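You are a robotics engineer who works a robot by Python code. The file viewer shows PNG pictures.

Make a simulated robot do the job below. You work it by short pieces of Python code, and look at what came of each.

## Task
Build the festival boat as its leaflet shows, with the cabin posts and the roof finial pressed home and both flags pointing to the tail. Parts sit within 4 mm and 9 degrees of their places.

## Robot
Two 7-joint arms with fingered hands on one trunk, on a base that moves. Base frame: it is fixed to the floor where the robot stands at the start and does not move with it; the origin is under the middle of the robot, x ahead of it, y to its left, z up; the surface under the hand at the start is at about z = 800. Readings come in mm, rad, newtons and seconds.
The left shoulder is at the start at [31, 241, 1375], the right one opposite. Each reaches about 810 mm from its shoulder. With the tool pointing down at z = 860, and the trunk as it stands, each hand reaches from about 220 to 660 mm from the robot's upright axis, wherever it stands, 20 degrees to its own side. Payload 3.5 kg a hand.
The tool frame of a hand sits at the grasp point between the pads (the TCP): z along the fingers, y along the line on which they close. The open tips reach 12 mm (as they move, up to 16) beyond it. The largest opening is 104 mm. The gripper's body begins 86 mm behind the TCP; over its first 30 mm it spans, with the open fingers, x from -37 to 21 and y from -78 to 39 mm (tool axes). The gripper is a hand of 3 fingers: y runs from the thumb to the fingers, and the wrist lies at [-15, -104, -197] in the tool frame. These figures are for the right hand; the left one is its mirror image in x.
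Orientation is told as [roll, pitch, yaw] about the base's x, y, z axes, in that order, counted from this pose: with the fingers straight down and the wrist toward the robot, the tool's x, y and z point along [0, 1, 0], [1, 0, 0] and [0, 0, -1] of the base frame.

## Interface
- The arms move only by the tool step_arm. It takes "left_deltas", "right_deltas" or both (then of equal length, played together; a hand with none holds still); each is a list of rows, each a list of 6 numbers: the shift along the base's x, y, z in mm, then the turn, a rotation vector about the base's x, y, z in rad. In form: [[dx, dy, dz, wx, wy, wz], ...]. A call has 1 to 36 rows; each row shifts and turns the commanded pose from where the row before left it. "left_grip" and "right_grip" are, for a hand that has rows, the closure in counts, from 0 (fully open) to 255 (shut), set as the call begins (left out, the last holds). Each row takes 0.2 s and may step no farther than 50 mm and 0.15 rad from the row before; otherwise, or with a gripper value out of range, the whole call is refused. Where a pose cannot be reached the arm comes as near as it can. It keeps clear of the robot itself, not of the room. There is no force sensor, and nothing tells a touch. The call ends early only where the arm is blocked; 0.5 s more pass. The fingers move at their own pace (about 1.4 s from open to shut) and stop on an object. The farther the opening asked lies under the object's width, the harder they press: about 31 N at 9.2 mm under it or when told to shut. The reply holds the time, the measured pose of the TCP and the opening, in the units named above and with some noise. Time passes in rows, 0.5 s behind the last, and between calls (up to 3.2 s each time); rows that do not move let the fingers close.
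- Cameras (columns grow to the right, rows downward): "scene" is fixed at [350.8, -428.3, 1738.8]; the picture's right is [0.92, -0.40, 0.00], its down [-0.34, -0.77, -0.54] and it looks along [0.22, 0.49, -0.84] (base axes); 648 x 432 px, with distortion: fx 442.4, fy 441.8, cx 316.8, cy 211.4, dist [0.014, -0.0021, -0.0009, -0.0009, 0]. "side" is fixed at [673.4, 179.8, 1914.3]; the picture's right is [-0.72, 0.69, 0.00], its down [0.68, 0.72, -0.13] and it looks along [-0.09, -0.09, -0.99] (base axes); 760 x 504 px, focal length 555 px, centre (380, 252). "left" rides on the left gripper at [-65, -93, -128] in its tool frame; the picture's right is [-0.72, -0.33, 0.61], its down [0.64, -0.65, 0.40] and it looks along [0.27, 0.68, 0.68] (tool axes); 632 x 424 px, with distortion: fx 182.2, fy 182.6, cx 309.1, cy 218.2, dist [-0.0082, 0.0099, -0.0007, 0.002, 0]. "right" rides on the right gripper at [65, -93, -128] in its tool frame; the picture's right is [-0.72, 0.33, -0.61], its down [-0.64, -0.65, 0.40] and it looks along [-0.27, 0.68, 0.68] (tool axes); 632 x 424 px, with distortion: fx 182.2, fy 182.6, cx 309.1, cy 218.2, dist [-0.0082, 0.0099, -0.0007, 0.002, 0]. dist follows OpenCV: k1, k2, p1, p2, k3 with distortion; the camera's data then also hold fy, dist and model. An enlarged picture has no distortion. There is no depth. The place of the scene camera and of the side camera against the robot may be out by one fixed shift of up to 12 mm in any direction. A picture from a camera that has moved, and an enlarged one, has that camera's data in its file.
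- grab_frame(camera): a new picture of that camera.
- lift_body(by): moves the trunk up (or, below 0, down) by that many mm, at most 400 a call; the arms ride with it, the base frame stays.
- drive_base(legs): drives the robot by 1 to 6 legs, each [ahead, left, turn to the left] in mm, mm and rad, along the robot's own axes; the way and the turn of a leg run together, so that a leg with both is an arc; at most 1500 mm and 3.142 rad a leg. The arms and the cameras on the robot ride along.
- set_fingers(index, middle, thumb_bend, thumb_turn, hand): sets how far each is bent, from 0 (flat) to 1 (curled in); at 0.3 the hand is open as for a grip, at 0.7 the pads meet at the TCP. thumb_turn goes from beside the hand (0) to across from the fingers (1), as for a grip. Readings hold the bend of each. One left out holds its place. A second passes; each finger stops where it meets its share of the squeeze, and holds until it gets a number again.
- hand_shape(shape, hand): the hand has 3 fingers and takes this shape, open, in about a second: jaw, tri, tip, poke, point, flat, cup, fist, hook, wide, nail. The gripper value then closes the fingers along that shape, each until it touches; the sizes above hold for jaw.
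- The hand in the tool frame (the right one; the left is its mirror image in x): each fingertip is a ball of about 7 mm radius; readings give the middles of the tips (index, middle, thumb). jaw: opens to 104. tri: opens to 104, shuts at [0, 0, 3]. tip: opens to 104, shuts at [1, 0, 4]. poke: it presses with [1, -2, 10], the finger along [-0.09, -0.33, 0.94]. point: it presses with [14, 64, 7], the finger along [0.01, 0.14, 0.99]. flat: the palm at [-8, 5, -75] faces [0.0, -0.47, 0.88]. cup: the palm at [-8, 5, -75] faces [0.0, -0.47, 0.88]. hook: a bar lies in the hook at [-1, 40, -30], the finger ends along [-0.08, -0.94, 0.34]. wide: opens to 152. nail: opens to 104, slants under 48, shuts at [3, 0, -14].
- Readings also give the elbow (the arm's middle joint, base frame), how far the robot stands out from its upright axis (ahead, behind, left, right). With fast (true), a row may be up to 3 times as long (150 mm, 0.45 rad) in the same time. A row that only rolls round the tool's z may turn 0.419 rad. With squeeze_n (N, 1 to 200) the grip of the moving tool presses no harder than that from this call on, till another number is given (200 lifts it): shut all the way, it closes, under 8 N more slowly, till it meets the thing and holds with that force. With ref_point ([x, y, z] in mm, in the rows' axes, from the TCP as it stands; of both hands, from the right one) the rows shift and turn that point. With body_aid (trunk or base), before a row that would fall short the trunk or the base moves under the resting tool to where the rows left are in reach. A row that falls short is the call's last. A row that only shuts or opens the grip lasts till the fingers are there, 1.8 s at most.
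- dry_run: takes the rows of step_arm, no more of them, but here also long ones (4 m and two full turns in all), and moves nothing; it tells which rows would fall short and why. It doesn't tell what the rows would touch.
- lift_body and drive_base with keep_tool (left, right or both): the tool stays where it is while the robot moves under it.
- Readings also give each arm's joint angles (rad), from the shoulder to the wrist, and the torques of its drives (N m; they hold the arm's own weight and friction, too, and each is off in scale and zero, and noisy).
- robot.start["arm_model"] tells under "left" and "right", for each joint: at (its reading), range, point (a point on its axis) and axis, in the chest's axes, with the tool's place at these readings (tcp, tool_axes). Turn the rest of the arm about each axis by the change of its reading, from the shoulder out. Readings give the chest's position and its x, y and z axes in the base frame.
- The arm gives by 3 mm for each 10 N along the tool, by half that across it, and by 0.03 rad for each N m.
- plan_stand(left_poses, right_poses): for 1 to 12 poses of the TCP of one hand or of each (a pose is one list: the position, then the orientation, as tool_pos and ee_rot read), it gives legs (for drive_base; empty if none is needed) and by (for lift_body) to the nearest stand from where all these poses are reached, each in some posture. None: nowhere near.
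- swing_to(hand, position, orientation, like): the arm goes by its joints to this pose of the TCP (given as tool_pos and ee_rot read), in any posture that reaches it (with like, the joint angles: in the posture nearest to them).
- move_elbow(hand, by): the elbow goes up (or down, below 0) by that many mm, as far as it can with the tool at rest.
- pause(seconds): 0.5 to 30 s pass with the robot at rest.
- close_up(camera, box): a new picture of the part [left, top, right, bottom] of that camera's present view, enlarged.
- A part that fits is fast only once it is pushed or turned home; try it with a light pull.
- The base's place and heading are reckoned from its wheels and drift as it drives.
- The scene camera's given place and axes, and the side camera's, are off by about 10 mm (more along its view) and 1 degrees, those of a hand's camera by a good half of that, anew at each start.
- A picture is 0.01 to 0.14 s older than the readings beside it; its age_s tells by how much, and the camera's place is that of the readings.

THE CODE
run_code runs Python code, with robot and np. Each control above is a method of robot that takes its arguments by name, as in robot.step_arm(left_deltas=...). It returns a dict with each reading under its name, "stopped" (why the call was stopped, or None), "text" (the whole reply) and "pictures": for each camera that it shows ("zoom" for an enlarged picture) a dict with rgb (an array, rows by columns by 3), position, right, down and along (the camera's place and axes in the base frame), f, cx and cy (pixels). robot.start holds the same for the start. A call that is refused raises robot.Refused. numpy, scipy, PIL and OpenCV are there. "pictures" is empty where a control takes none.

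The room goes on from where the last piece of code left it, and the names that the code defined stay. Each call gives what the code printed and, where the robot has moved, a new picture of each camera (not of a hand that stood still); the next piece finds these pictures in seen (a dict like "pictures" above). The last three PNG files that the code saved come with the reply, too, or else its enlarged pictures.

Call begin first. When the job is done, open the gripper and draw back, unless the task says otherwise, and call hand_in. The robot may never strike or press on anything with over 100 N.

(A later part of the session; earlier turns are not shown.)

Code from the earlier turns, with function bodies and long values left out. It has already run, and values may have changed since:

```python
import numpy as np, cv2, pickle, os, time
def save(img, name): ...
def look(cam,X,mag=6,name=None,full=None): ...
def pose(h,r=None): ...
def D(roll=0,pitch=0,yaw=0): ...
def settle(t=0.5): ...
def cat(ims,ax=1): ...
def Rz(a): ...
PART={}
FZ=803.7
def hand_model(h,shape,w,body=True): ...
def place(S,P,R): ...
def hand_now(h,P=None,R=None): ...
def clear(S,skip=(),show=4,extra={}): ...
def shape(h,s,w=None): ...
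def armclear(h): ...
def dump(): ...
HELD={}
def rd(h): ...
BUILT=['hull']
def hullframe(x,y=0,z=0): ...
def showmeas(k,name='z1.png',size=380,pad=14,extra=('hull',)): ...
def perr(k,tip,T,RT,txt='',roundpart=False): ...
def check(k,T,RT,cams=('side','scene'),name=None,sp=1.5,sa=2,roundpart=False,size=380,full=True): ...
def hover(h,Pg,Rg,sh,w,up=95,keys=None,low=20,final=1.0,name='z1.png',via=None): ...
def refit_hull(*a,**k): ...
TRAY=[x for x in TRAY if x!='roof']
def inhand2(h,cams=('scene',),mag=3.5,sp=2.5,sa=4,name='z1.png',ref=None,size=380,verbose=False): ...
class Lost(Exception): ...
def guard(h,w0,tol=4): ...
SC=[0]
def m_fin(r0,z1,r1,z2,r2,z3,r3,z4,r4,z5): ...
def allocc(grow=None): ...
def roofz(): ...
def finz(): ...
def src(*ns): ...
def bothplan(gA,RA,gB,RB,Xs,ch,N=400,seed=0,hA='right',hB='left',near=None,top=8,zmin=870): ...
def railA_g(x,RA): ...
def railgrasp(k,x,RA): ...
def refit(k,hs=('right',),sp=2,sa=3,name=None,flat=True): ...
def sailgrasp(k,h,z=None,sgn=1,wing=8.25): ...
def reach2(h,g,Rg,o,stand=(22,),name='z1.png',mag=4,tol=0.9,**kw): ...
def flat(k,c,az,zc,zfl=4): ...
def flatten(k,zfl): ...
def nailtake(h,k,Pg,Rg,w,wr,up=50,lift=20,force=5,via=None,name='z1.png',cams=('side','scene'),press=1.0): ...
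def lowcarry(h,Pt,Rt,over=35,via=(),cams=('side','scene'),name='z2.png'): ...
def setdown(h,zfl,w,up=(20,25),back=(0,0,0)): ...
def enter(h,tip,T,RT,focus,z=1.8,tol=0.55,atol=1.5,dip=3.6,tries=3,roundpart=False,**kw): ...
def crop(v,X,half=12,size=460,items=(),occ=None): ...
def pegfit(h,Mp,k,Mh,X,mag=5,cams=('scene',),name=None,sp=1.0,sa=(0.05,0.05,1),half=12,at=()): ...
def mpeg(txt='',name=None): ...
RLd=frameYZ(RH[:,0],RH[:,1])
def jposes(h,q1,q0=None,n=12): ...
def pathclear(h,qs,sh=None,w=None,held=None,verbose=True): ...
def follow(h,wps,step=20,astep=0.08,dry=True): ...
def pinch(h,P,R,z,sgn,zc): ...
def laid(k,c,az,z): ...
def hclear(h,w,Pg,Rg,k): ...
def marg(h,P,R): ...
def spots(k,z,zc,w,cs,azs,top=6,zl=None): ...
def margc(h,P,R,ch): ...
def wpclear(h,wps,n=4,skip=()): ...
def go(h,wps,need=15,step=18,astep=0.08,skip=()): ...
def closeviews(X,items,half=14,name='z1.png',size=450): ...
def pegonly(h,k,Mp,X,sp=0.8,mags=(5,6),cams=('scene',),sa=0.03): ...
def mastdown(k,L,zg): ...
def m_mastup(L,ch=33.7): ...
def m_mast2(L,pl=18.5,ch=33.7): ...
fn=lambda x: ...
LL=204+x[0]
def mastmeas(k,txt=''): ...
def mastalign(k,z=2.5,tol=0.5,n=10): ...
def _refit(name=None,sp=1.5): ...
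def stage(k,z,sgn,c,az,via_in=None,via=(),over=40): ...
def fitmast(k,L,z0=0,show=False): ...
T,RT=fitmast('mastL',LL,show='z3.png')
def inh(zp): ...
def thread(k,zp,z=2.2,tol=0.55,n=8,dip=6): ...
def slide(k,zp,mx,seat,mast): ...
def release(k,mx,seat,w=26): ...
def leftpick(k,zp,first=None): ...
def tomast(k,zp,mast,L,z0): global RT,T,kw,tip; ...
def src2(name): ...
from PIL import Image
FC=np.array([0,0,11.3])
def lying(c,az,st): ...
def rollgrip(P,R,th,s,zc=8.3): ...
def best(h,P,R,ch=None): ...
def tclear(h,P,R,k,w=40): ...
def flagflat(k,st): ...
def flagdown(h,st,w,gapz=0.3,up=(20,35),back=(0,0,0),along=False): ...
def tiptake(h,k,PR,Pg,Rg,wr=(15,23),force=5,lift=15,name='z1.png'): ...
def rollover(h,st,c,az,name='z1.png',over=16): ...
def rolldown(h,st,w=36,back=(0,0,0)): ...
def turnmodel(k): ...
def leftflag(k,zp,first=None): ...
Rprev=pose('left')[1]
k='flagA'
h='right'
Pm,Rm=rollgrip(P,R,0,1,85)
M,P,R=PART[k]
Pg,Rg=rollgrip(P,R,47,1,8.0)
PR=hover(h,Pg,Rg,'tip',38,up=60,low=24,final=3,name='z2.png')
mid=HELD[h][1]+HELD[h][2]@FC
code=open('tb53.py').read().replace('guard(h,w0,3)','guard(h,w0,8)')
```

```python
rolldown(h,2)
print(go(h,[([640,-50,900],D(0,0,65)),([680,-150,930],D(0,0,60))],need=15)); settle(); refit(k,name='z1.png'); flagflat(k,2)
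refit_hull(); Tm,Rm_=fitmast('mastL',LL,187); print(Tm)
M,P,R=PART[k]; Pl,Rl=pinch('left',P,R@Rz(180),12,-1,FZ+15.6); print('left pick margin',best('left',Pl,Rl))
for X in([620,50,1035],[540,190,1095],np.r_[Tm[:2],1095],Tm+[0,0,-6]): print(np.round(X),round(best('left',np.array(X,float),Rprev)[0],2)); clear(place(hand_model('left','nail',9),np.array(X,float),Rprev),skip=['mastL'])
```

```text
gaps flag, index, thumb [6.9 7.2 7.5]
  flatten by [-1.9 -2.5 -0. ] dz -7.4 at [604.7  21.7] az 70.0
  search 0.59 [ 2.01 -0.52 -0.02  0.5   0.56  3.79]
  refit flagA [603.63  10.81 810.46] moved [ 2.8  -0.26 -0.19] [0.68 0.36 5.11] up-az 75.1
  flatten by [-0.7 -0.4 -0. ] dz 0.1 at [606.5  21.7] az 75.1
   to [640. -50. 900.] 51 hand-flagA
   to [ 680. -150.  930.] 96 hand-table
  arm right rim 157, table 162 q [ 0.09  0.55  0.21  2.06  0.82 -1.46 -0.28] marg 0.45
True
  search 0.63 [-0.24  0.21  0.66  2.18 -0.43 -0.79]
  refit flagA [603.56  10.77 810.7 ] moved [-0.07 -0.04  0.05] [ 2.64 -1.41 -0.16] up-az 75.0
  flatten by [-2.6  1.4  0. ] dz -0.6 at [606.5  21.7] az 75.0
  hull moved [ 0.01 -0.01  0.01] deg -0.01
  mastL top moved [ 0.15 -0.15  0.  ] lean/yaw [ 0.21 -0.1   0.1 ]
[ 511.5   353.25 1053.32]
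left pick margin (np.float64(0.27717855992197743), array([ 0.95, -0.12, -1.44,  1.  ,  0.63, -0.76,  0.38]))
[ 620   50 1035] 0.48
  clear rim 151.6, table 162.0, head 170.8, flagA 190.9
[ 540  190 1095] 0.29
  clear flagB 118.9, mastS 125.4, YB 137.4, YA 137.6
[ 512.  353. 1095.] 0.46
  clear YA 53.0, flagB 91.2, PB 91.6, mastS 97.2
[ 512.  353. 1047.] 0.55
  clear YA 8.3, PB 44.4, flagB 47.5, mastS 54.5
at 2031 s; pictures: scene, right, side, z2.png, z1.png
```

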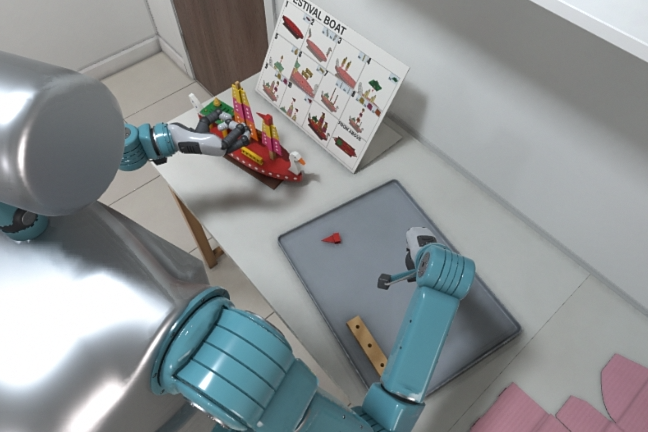

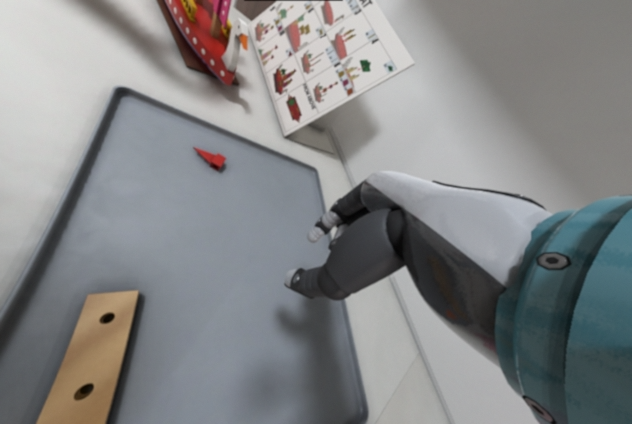

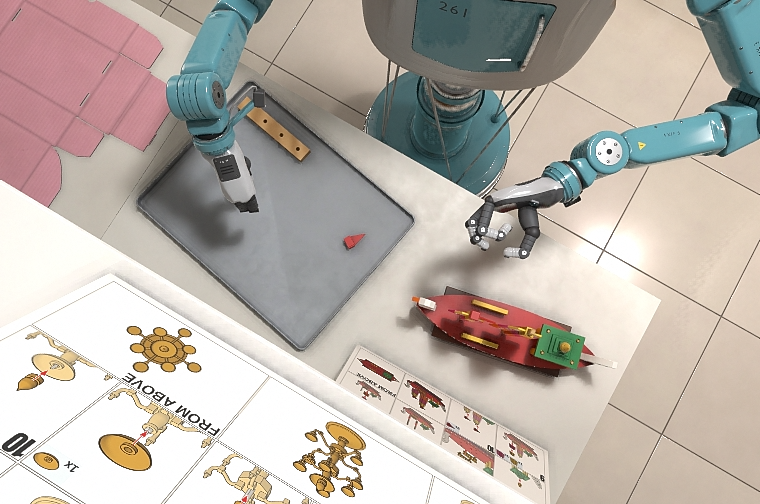

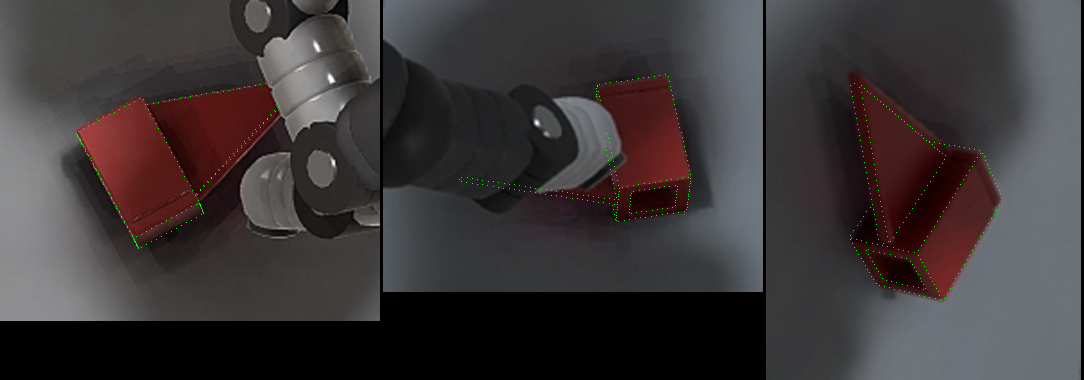

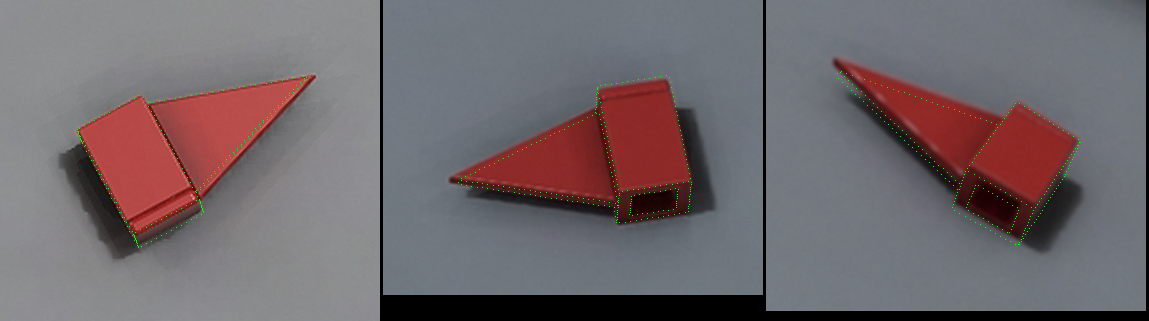

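```python
code=open('tb54.py').read().replace('press=0.5,force=6','press=1.1,force=5'); open('tb54.py','w').write(code); exec(code)
turnmodel(k); h='left'; ok=leftflag(k,12.0,first=[500,190,1040]); print(ok)
```

```text
move off by [ 0.41  2.18 -1.37] deg 0.1
  arm right table 206, rim 211 q [-0.19  0.62  0.71  2.07  1.06 -1.52 -0.4 ] marg 0.44
   to [ 500.  190. 1040.] 99 hand-flagB
   to [535. 120. 995.] 101 hand-flagB
   to [585.  45. 925.] 114 hand-flagA
  arm left flagB 177, mastS 183 q [ 0.9  -0.01 -1.1   1.5   0.56 -1.22  0.  ] marg 0.39
  clear flagA 0.9, table 12.0, rim 45.8, head 107.9
  arm left flagB 160, head 160 q [ 0.94 -0.08 -1.29  1.2   0.58 -0.96  0.37] marg 0.32
move off by [-0.15  2.66  2.93] deg 0.2
    err [  1.98  -1.39 -23.98] deg [-0.19 -0.01  0.05]
    err [-0.03 -0.09 -2.79] deg [-0.18 -0.05  0.08]
  arm left head 129, rim 144 q [ 0.98 -0.12 -1.48  1.01  0.65 -0.75  0.42] marg 0.28
    err [ 0.03 -0.88 -0.08] deg [-0.07  0.07  0.01]
  left w 11.0 [[-3.0, 12.8, -13.0], [8.3, -2.8, -55.7], [-2.8, -12.9, -15.9]]
  left w 10.7 [[-3.1, 11.7, -12.8], [8.5, -3.6, -57.4], [-3.4, -13.4, -15.6]]
  no reference for left
  no reference for right
  search 0.55 [ 0.38 -0.42 -0.42 -2.13 -6.15  2.24]
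  fit left 74/149, scene 51/154, right 86/157
  moved [-0.    0.   -0.01 -0.47  0.17 -0.04] sd [0.16 0.2  0.28 1.24 0.99 0.68]
  in hand [-14.56   0.13  -5.6 ] change [-0.36  0.73 -0.25] [-6.69 -2.1  -2.53] tool-read [ 0.58 -0.35  0.3 ]
[[-0.05  0.03  1.  ]
 [-0.99 -0.12 -0.04]
 [ 0.12 -0.99  0.04]]
    pinch at [-2.58 -0.37 -5.13] rot [-2.2 -2.4  6.6] w 10.7
   to [608.  26. 843.] 22 part-table
   to [615.  10. 885.] 50 part-table
   to [625.  20. 915.] 82 part-table
   to [640.  30. 928.] 20 hand-rim
  arm left table 93, rim 94 q [ 0.9   0.01 -1.77  1.29 -1.08 -0.78  0.5 ] marg 0.41
  no reference for left
  no reference for right
  search 0.50 [-0.64 -0.28  0.15 -0.4   1.56  1.29]
  fit left 68/145, side 63/162, scene 53/109, right 11/43
  moved [-0.01  0.13 -0.01  0.13 -0.    0.24] sd [0.22 0.24 0.19 0.67 0.96 0.71]
  in hand [-14.56  -0.35  -6.03] change [ 0.   -0.48 -0.43] [ 2.06 -1.71  1.21] tool-read [-0.93 -1.46  0.44]
    pinch at [-2.59 -0.63 -5.22] rot [-3.9 -1.3  4.5] w 10.5
True
at 2053 s; pictures: scene, right, left, side, z2.png, z1.png
```

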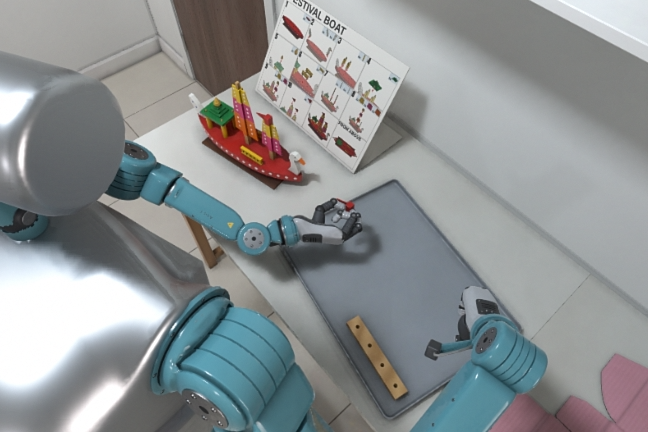

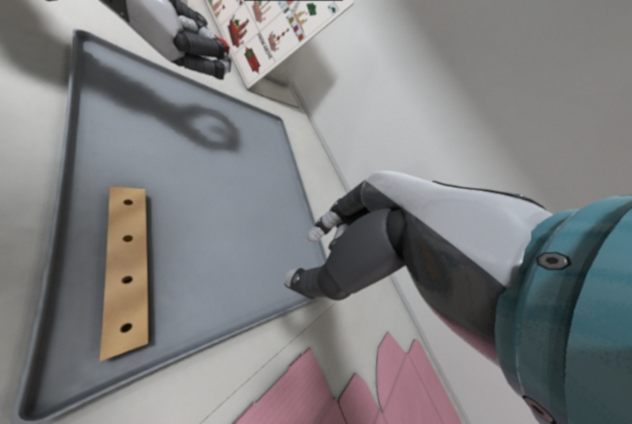

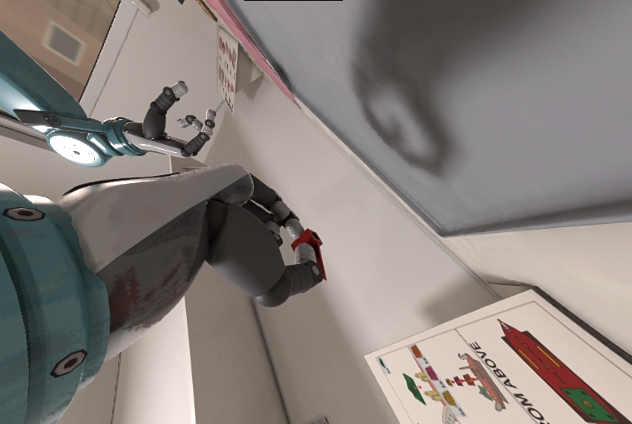

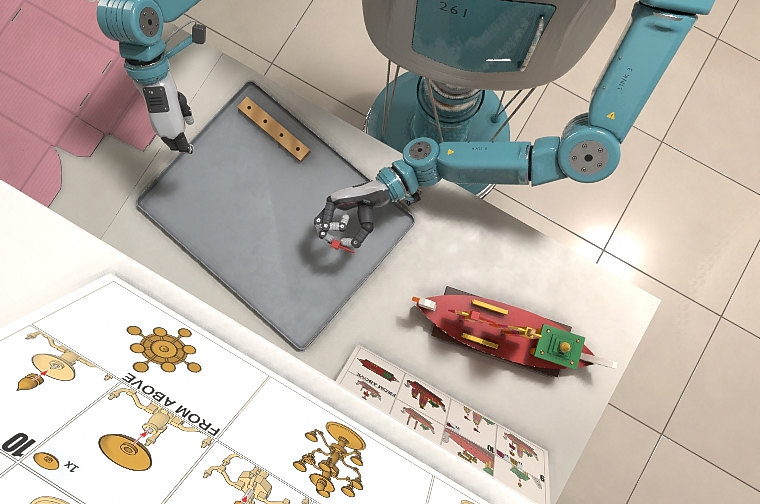

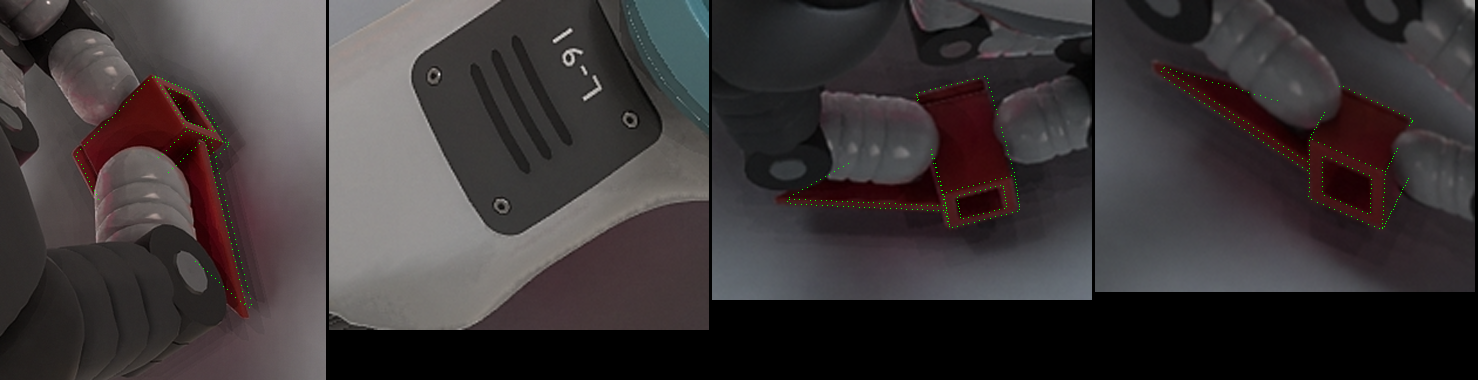

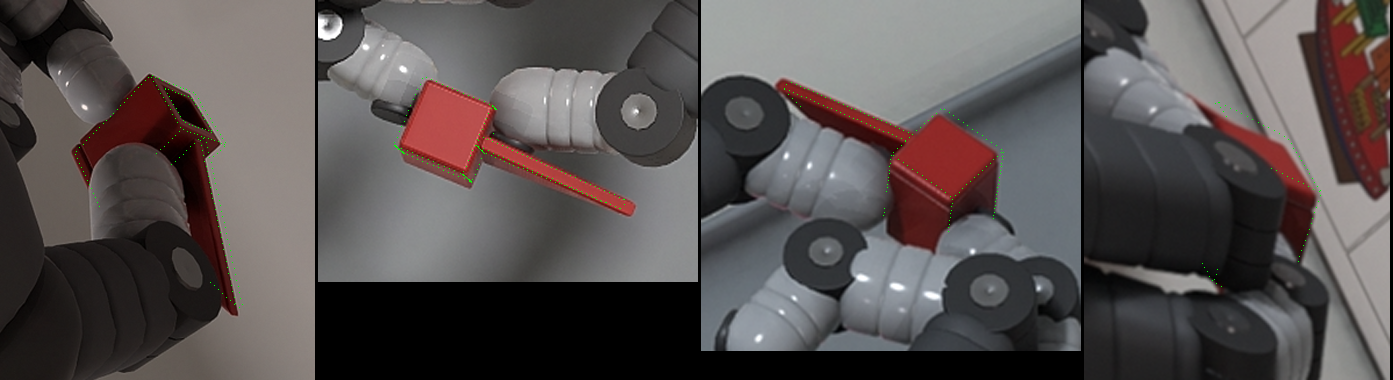

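```python
print(np.round(PART['flagA'][0][0][[1,6,8,9,10,12]],2)); print(np.round(PART['flagB'][0][0][[1,6,8,9,10,12]],2))
MA=PART['flagA'][0]; MB=PART['flagB'][0]
for Mx,nm in((MA,'z1.png'),(MB,'z2.png')):
    PART[k]=[Mx,PART[k][1],PART[k][2]]; o=inhand2(h,cams=('side','scene'),mag=4,name=nm,sa=4); inh(12)
```

```text
[[-6.94  6.94  0.  ]
 [-6.94 -6.94 22.66]
 [ 6.94  0.96  0.46]
 [35.9   0.96 10.3 ]
 [ 6.94  0.96 20.  ]
 [35.9  -0.96 10.3 ]]
[[-6.98  6.98  0.  ]
 [-6.98 -6.98 22.48]
 [ 6.98  0.99  0.02]
 [36.3   0.99 10.6 ]
 [ 6.98  0.99 20.14]
 [36.3  -0.99 10.6 ]]
  no reference for left
  search 0.52 [ 0.09 -0.5   0.32 -0.54 -2.08 -0.71]
  fit left 92/146, side 42/163, scene 52/114
  moved [ 0.11 -0.03  0.04  0.03 -0.27  0.13] sd [0.31 0.21 0.23 0.69 1.2  0.8 ]
  in hand [-14.04   0.78  -5.6 ] change [0.52 1.13 0.43] [-0.47  2.11 -1.45] tool-read [-0.93 -1.46  0.44]
    pinch at [-2.06  0.2  -5.23] rot [-1.8 -2.7  5.1] w 10.5
  no reference for left
  search 0.51 [-0.8   0.36 -0.24 -0.69  1.09 -0.38]
  fit left 69/143, side 49/159, scene 57/106
  moved [-0.04  0.05 -0.03  0.05  0.19  0.06] sd [0.26 0.24 0.22 0.65 1.04 0.66]
  in hand [-14.53  -0.14  -6.14] change [-0.49 -0.92 -0.54] [ 0.66 -2.18  1.06] tool-read [-0.93 -1.46  0.44]
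    pinch at [-2.57 -0.5  -5.31] rot [-3.9 -1.7  4.3] w 10.5
at 2053 s; pictures: z1.png, z2.png
```

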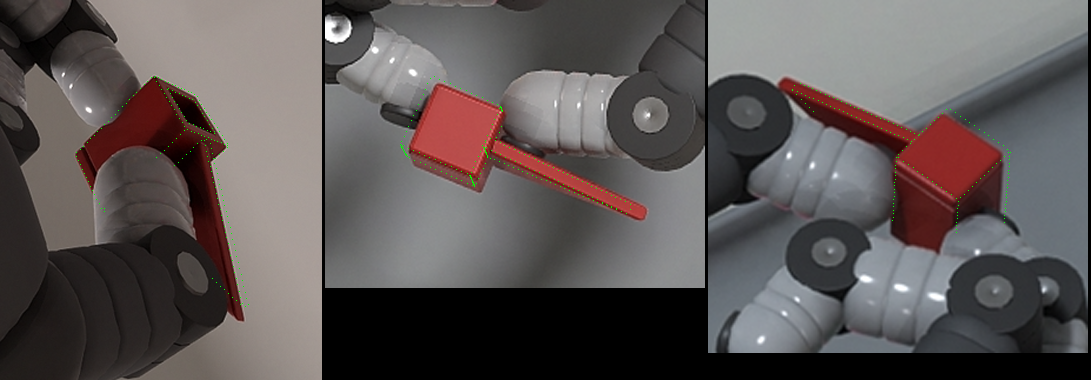

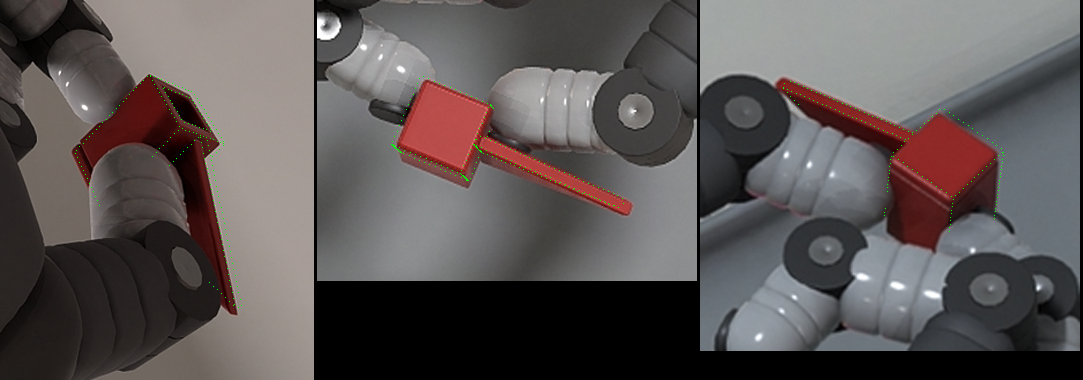

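```python
ok=tomast(k,12,'mastL',LL,187); print(ok)
if ok: showmeas(k,'z1.png',380); perr(k,[0,0,0],T,RT)
```

```text
mastL top moved [ 0.02  0.   -0.  ] lean/yaw [ 0.21 -0.1  -0.21]
   to [ 620.   50. 1035.] 48 hand-rim
   to [ 540.  190. 1096.] 112 part-flagB
   to [ 516.  356. 1096.] 28 part-mastL
   to [ 516.  356. 1096.] 28 part-mastL
   to [ 516.  356. 1084.] 16 part-mastL
  arm left YA 168, mastL 168 q [ 1.05  1.02 -1.4   1.91 -1.27 -0.33  0.82] marg 0.60
  search 0.64 [ 1.53 -0.28  1.05  2.77 -3.12 -2.15]
   tip [ 0.74 -1.28 14.44] deg [-4.23  0.26 -2.6 ] | slip [-0.91 -1.66  0.45] [-4.44 -0.06 -2.72]
    pinch at [-2.04  0.51 -4.71] rot [ 0.5 -2.1  7. ] w 10.5
  search 0.65 [-0.54  0.06  0.29  0.68 -0.13  0.3 ]
    pinch at [-1.87  0.19 -5.04] rot [ 1.2 -1.5  7.1] w 10.5
True
   tip [ 0.23 -0.09  7.55] deg [-0.45 -1.   -0.1 ] | slip [0.42 0.22 0.18] [-0.67 -0.7  -0.13]
at 2061 s; pictures: scene, left, side, z1.png
```

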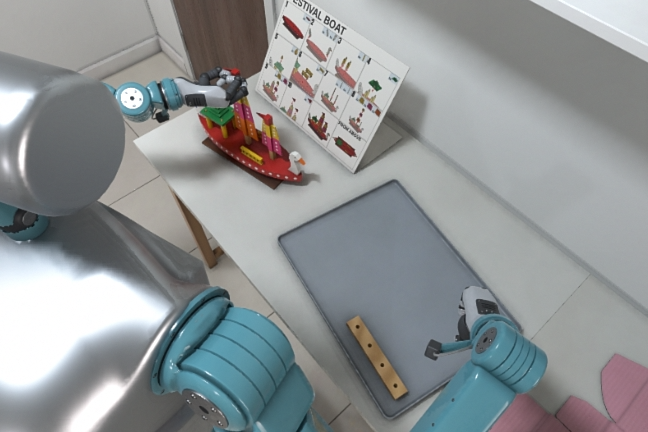

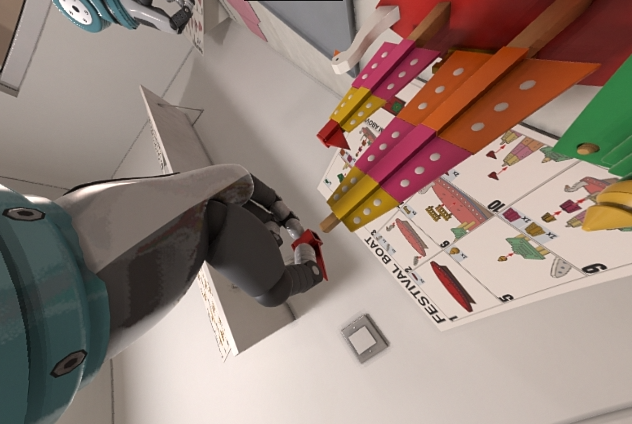

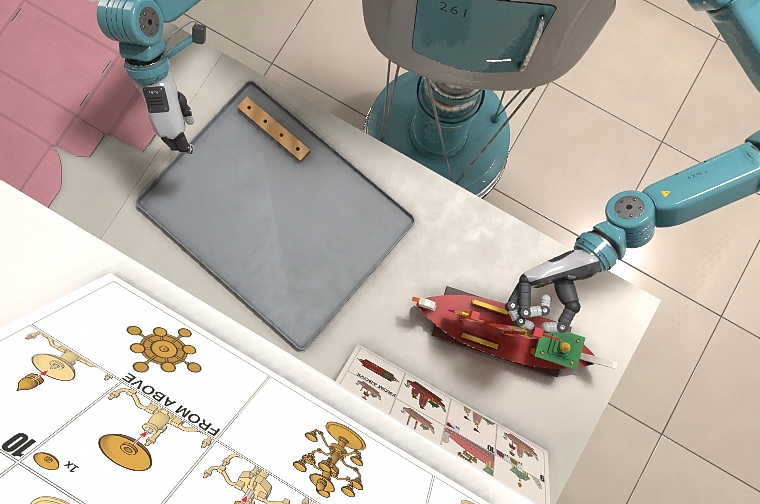

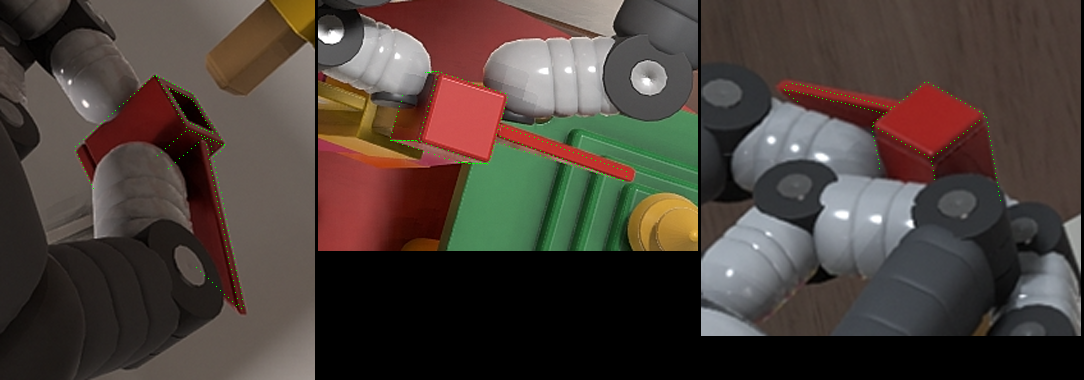

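```python
ok=thread(k,12); print(ok); showmeas(k,'z1.png',380)
if ok:
    ok=slide(k,12,5,184.8,'mastL'); print(ok); showmeas(k,'z3.png',380)
    if ok:
        release(k,5,184.8,w=22); refit_hull(); REF=[b for b in BUILT if not b.startswith('rail')]; print(BUILT,TRAY)
```

```text
s tip [ 0.23 -0.09  7.55] deg [-0.45 -1.   -0.1 ] | slip [0.42 0.22 0.18] [-0.67 -0.7  -0.13]
  search 0.55 [ 1.49  1.28  1.36  7.34 -1.73 -1.37]
  0 tip [ 1.65 -2.03  2.94] deg [-5.74 -6.39 -2.62] | slip [ 1.46 -2.33  0.22] [-5.27 -5.46 -2.49]
  search 0.66 [-0.29  0.05 -0.14 -0.75 -1.77 -0.72]
  1 tip [-1.15 -1.18  2.25] deg [-2.07  0.93 -2.21] | slip [-0.06  0.18 -0.22] [-1.    1.87 -1.5 ]
  search 0.66 [ 0.37  0.19  0.22  0.89 -0.4   0.31]
  2 tip [0.9  0.23 1.58] deg [-0.66  1.1  -0.46] | slip [-0.23 -0.54  0.02] [-0.39  0.36 -0.34]
  search 0.66 [ 0.06 -0.05  0.21  0.65  0.32  0.75]
  3 tip [-0.68  0.33  1.59] deg [-0.79  1.11 -0.46] | slip [-0.12 -0.09 -0.03] [-0.11 -0.06  0.  ]
  search 0.66 [-0.49  0.04  0.19  0.84  0.16  0.99]
  4 tip [-0.87  0.26  2.16] deg [-0.8   1.47 -0.36] | slip [0.19 0.28 0.05] [0.   0.41 0.12]
  search 0.66 [-0.23  0.06  0.32  0.35 -0.52  1.71]
  5 tip [-0.17 -0.02  2.69] deg [-1.41  0.82  0.81] | slip [ 0.13 -0.14  0.19] [-0.56  0.52  1.18]
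  search 0.66 [ 0.4  -0.04  0.52  0.03 -0.61  0.77]
  dip tip [ 0.29 -0.4  -5.44] deg [-1.46  0.62  0.82] | slip [-0.13 -0.33  0.16] [-0.   -0.2  -0.05]
    pinch at [-1.16 -0.21 -3.57] rot [ 8.7 -0.1 10.1] w 9.7
True
  start tip [ 0.27 -0.45 12.89] deg [-1.25  0.52  0.75] | slip [-0.13 -0.33  0.16] [-0.   -0.2  -0.05]
  clear YA 5.9, PB 43.4, flagB 45.2, mastS 52.1
  search 0.66 [ 0.17 -0.07  0.22  0.18 -0.66  0.59]
  dz 8 tip [ 0.07 -0.54  4.68] deg [-1.16  0.57  0.7 ] | slip [-0.07 -0.09  0.02] [ 0.09 -0.01 -0.11]
    pinch at [-1.13 -0.12 -3.48] rot [ 8.6 -0.  10.2] w 9.7
  search 0.61 [-0.77 -0.48 -0.29  1.48 -0.37  1.54]
  dz 4 tip [-0.74 -0.41 -0.15] deg [-1.62 -0.69  1.47] | slip [ 0.    0.8  -0.37] [-0.47 -1.29  0.82]
    pinch at [-1.64 -0.01 -4.34] rot [9.3 1.1 9.3] w 9.7
True
  fit side 147/220, scene 107/215, left 113/197
  moved [-0.05  0.05 -0.06  0.13  0.28 -0.04] sd [0.17 0.18 0.18 0.64 0.79 0.46]
  flagA origin tip [ 0.17 -0.59 -0.08] deg [ 0.14 -2.12 -0.08] | slip
  hull moved [ 0.01 -0.03  0.  ] deg -0.00
['hull', 'tail', 'head', 'post3', 'post2', 'post1', 'post0', 'roof', 'fin', 'railA', 'railB', 'mastL', 'mastS', 'O', 'PB', 'YA', 'PA', 'YB', 'flagB', 'flagA'] []
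at 2076 s; pictures: scene, left, side, z1.png, z3.png, z2.png
```

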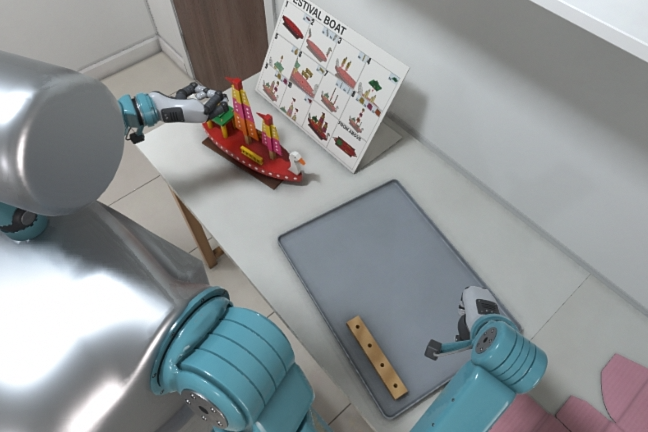

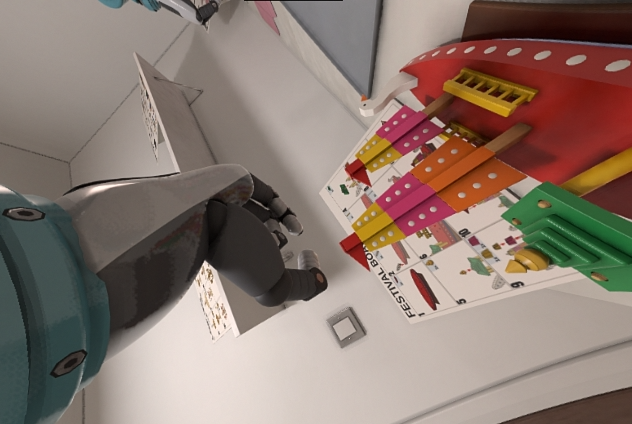

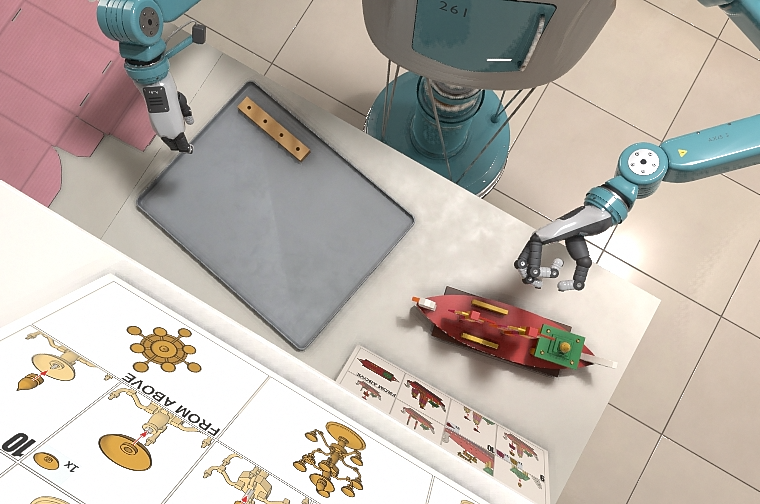

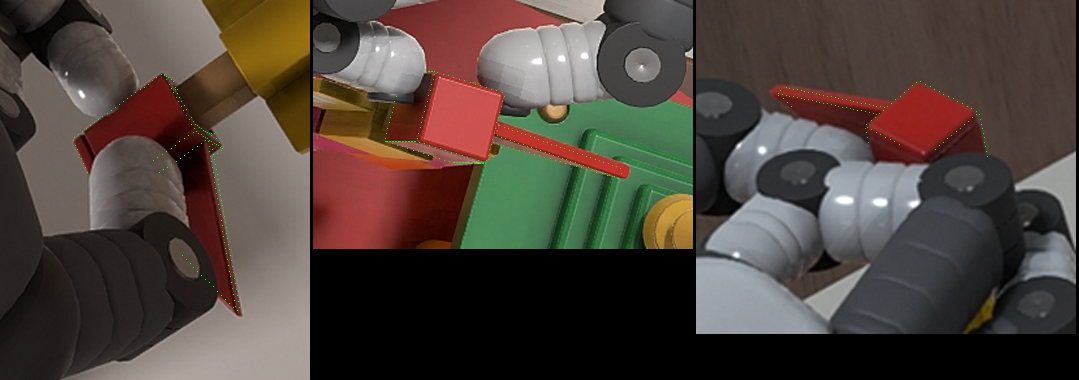

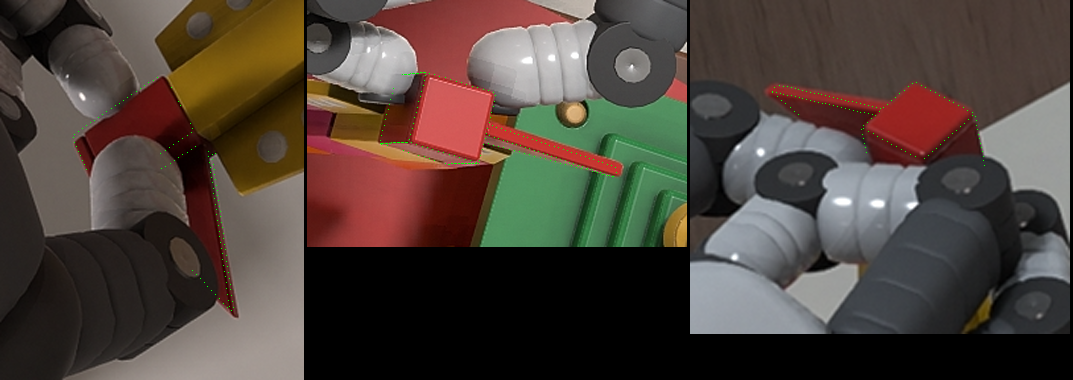

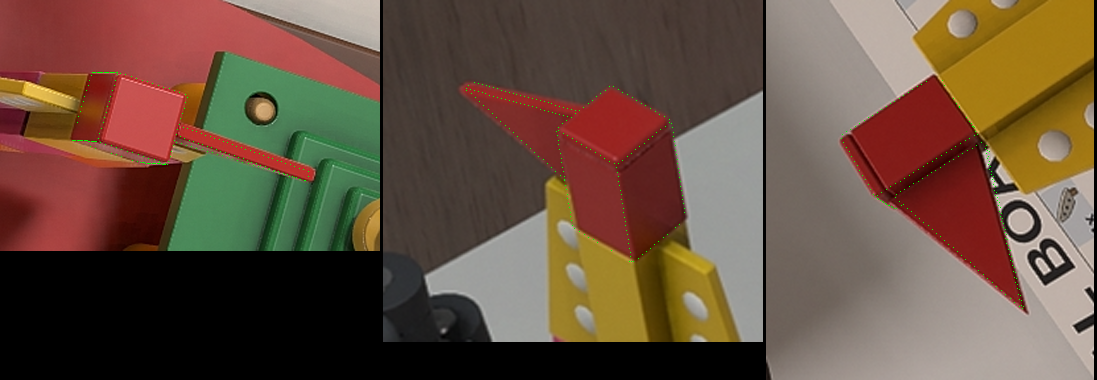

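```python
p,r=pose('left'); print(go('left',[([470,240,1075],RLd),([500,150,1030],RLd)],need=25)); settle()
def zm(cam,box):
    return robot.close_up(camera=cam,box=[float(x) for x in box])['pictures']['zoom']['rgb']
a=zm('scene',[180,70,320,195]); b=zm('side',[400,255,630,405])
save(cat([a,b]) if False else np.hstack([cv2.resize(a,(int(a.shape[1]*700/a.shape[0]),700),interpolation=cv2.INTER_CUBIC),cv2.resize(b,(int(b.shape[1]*700/b.shape[0]),700),interpolation=cv2.INTER_CUBIC)]),'z1.png')
a=zm('scene',[270,80,340,135]); b=zm('scene',[295,100,375,170])
save(np.hstack([cv2.resize(a,(int(a.shape[1]*700/a.shape[0]),700),interpolation=cv2.INTER_CUBIC),cv2.resize(b,(int(b.shape[1]*700/b.shape[0]),700),interpolation=cv2.INTER_CUBIC)]),'z2.png')
v=look('left',hullframe(0,0,90)[0],1.8); save(cv2.resize(v['rgb'],None,fx=2,fy=2,interpolation=cv2.INTER_CUBIC),'z3.png')
```

```text
to [ 470.  240. 1075.] 74 hand-flagA
   to [ 500.  150. 1030.] 111 hand-flagA
  arm left table 209, flagB 250 q [ 0.99  0.7  -1.71  2.16 -0.89 -0.8   0.21] marg 0.35
True
at 2079 s; pictures: scene, left, side, z3.png
```

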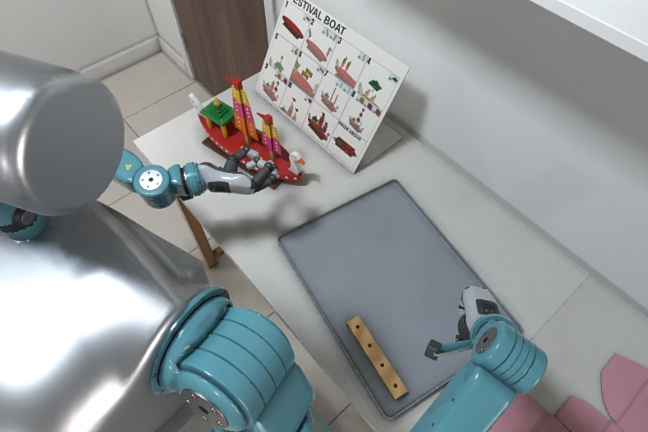

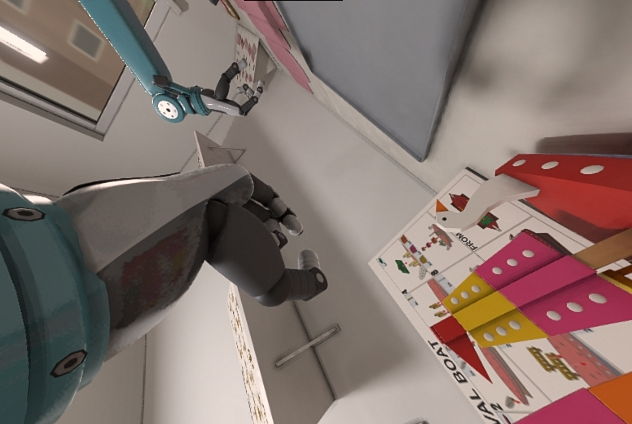

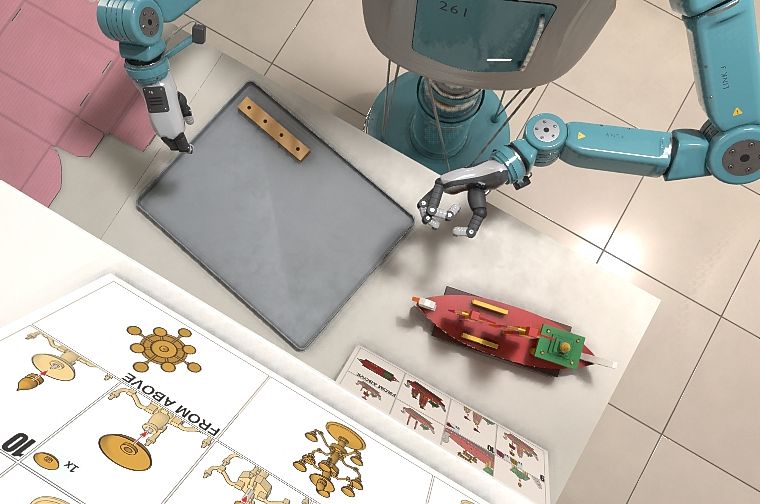

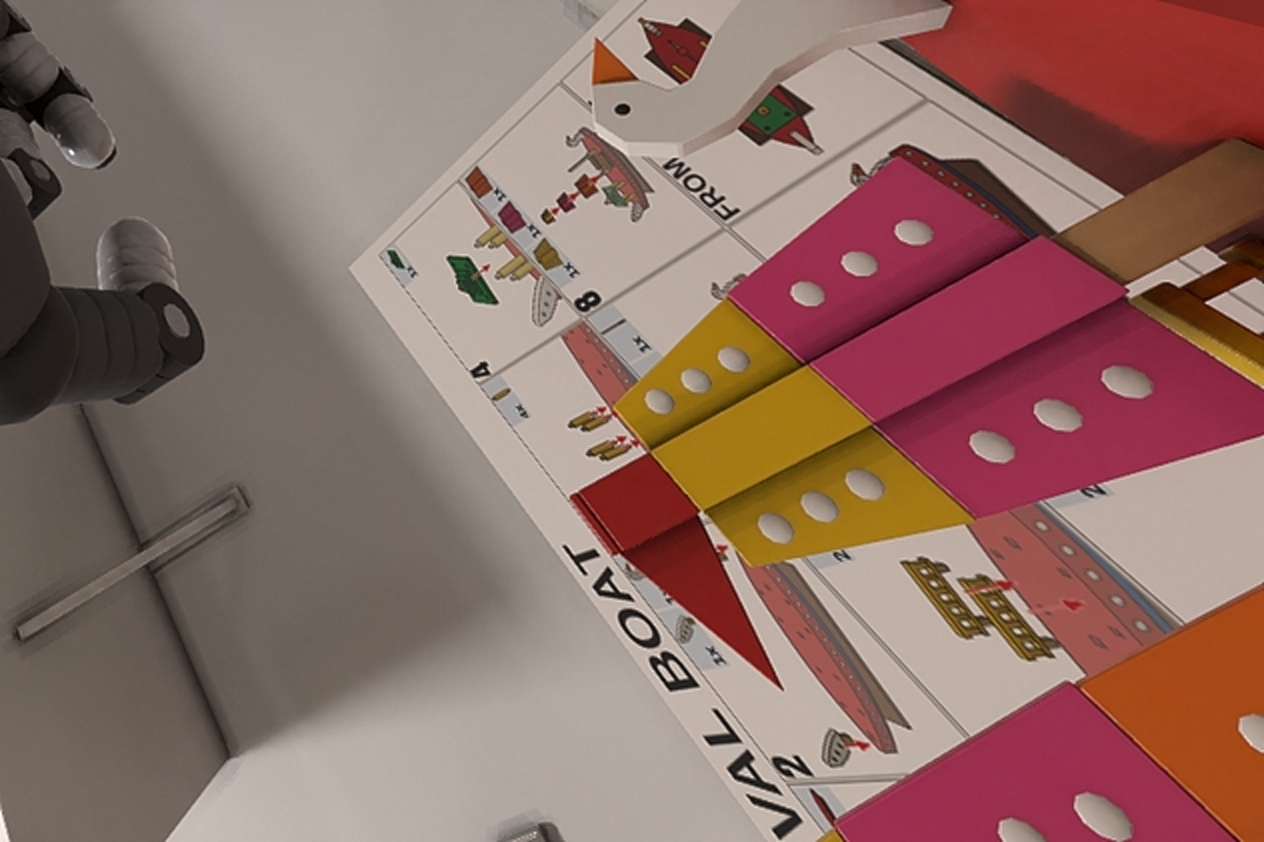

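```python
def fit_h(a,H=560): return cv2.resize(a,(int(a.shape[1]*H/a.shape[0]),H),interpolation=cv2.INTER_CUBIC)
a=zm('scene',[180,70,320,195]); b=zm('side',[400,255,630,405]); print(a.shape,b.shape)
Image.fromarray(np.hstack([fit_h(a),fit_h(b)])).save('f1.png')
a=zm('scene',[270,85,330,135]); b=zm('scene',[298,100,372,168]); print(a.shape,b.shape)
Image.fromarray(np.hstack([fit_h(a),fit_h(b)])).save('f2.png')
```

```text
(436, 648, 3) (504, 760, 3)
(436, 648, 3) (436, 648, 3)
at 2079 s; pictures: f1.png, f2.png
```

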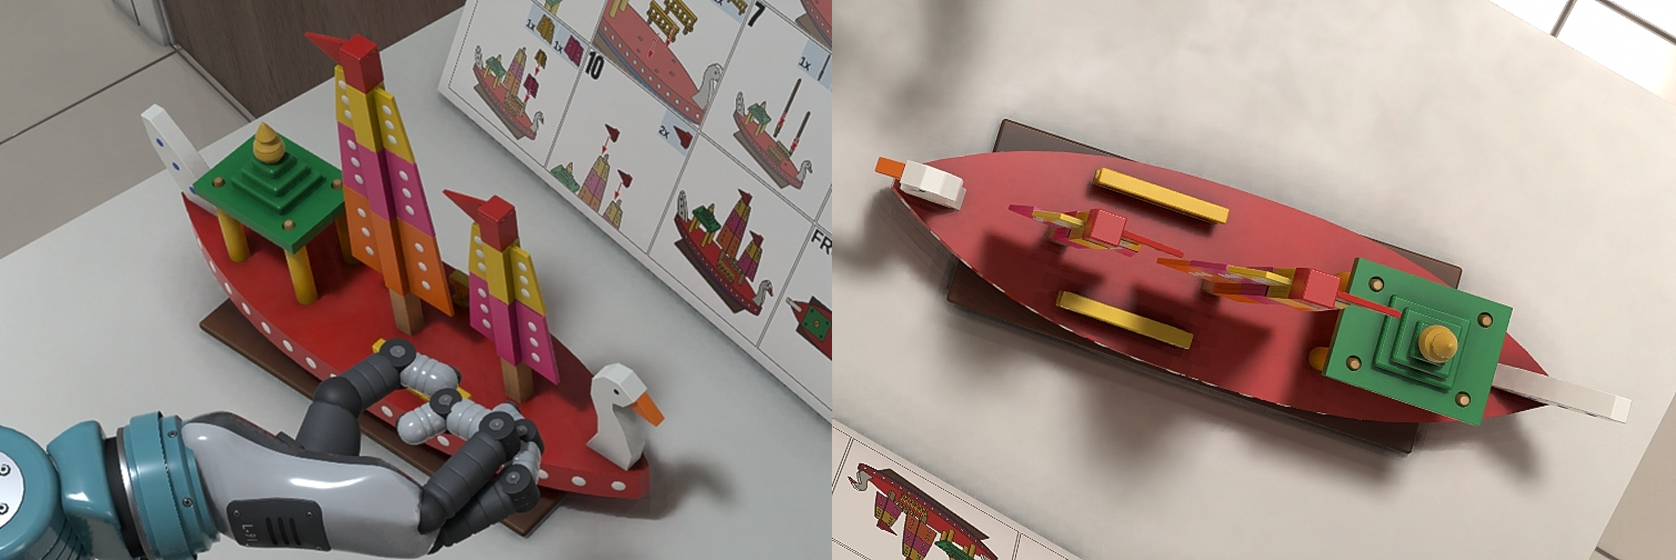

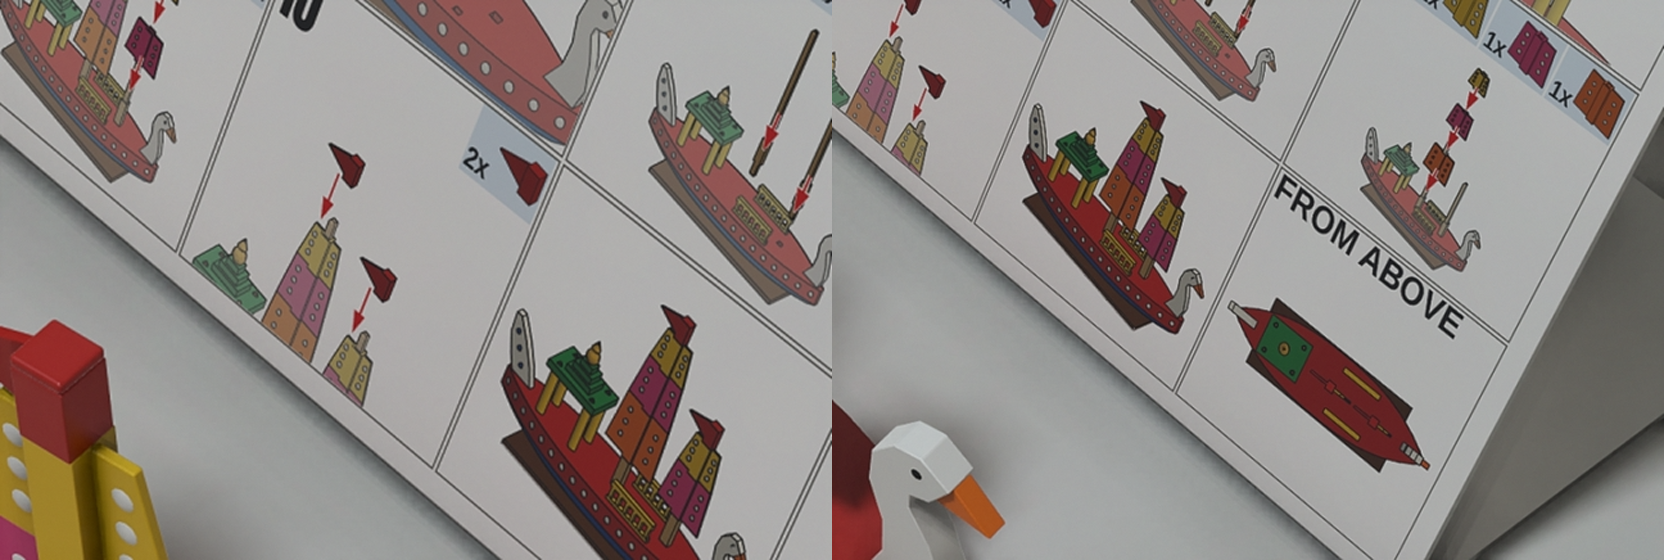

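```python
print(go('left',[([570,20,1040],D(55,0,-45))],need=40)); shape('left','jaw',100); shape('right','jaw',100); settle(3.0); armclear('left'); armclear('right')
clear(hand_now('left',*pose('left'))); clear(hand_now('right',*pose('right')))
refit_hull(); P0,RH=hullframe(0)
import io, contextlib
for kk in BUILT[1:]:
    old=list(PART[kk]); 
    with contextlib.redirect_stdout(io.StringIO()):
        try: check(kk,P0,RH,cams=('side','scene'),sp=1.0,sa=1.5,full=False)
        except Exception as e: err_=e
    M,P,R=PART[kk]; Q=RH.T@R; yaw=np.degrees(np.arctan2(Q[1,0],Q[0,0])); tilt=np.degrees(np.arccos(np.clip(abs(Q[2,2]),-1,1)))
    print('%-6s at'%kk,np.round(RH.T@(P-P0),1),'tilt %.1f yaw %.1f'%(tilt,yaw),'| since last fit',np.round(np.linalg.norm(P-old[1]),1))
    PART[kk]=old
a=zm('scene',[180,70,320,195]); b=zm('side',[400,255,630,405]); Image.fromarray(np.hstack([fit_h(a),fit_h(b)])).save('f3.png'); dump()
```

```text
to [ 570.   20. 1040.] 141 hand-flagB
  arm left flagA 212, mastL 216 q [ 1.09  0.   -1.47  1.93  0.04 -1.43  0.01] marg 0.40
True
  arm left flagA 212, mastL 216 q [ 1.09  0.01 -1.47  1.93  0.04 -1.42  0.01] marg 0.41
  arm right table 205, rim 209 q [-0.18  0.61  0.71  2.07  1.05 -1.53 -0.41] marg 0.44
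  clear head 185.1, YB 207.2, flagB 208.1, mastS 213.2
  clear rim 135.1, rack 144.4, table 147.3, leaf 447.6
  hull moved [-0.03 -0.03  0.  ] deg -0.00
tail   at [-155.7    0.1    0.5] tilt 1.0 yaw -0.7 | since last fit 0.4
head   at [156.    0.1   0. ] tilt 0.0 yaw -0.7 | since last fit 0.5
post3  at [-113.    20.1    0. ] tilt 0.0 yaw 0.0 | since last fit 0.1
post2  at [-113.4  -20.     0. ] tilt 0.0 yaw 0.1 | since last fit 0.2
post1  at [-58.   20.1   0.1] tilt 0.0 yaw 0.0 | since last fit 0.1
post0  at [-57.9 -19.8   0.5] tilt 0.0 yaw 0.1 | since last fit 0.2
roof   at [-85.4  -0.2  51.6] tilt 0.3 yaw -180.0 | since last fit 0.3
fin    at [-85.5  -0.3  80.5] tilt 0.1 yaw 0.0 | since last fit 0.1
railA  at [45.9 33.7 -0.2] tilt 0.8 yaw -0.3 | since last fit 0.7
railB  at [ 45.9 -33.2   0.5] tilt 0.9 yaw -0.2 | since last fit 0.6
mastL  at [5.1 0.6 0.1] tilt 0.0 yaw -180.0 | since last fit 1.1
mastS  at [88.1  0.5  0.3] tilt 0.0 yaw 178.4 | since last fit 0.6
O      at [ 4.8  0.7 34.7] tilt 0.0 yaw 179.7 | since last fit 0.6
PB     at [ 5.6  0.7 95. ] tilt 0.1 yaw 179.3 | since last fit 0.5
YA     at [  4.8   0.9 144.8] tilt 0.2 yaw 179.3 | since last fit 0.3
PA     at [88.4  0.1 34.8] tilt 0.1 yaw 177.0 | since last fit 0.1
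YB     at [88.1  0.8 84.7] tilt 0.2 yaw 179.2 | since last fit 0.1
flagB  at [ 87.3   0.7 124.9] tilt 2.5 yaw -180.0 | since last fit 0.1
flagA  at [  4.7   0.7 184.5] tilt 2.1 yaw 179.9 | since last fit 0.3
at 2087 s; pictures: scene, right, left, side, f3.png
```

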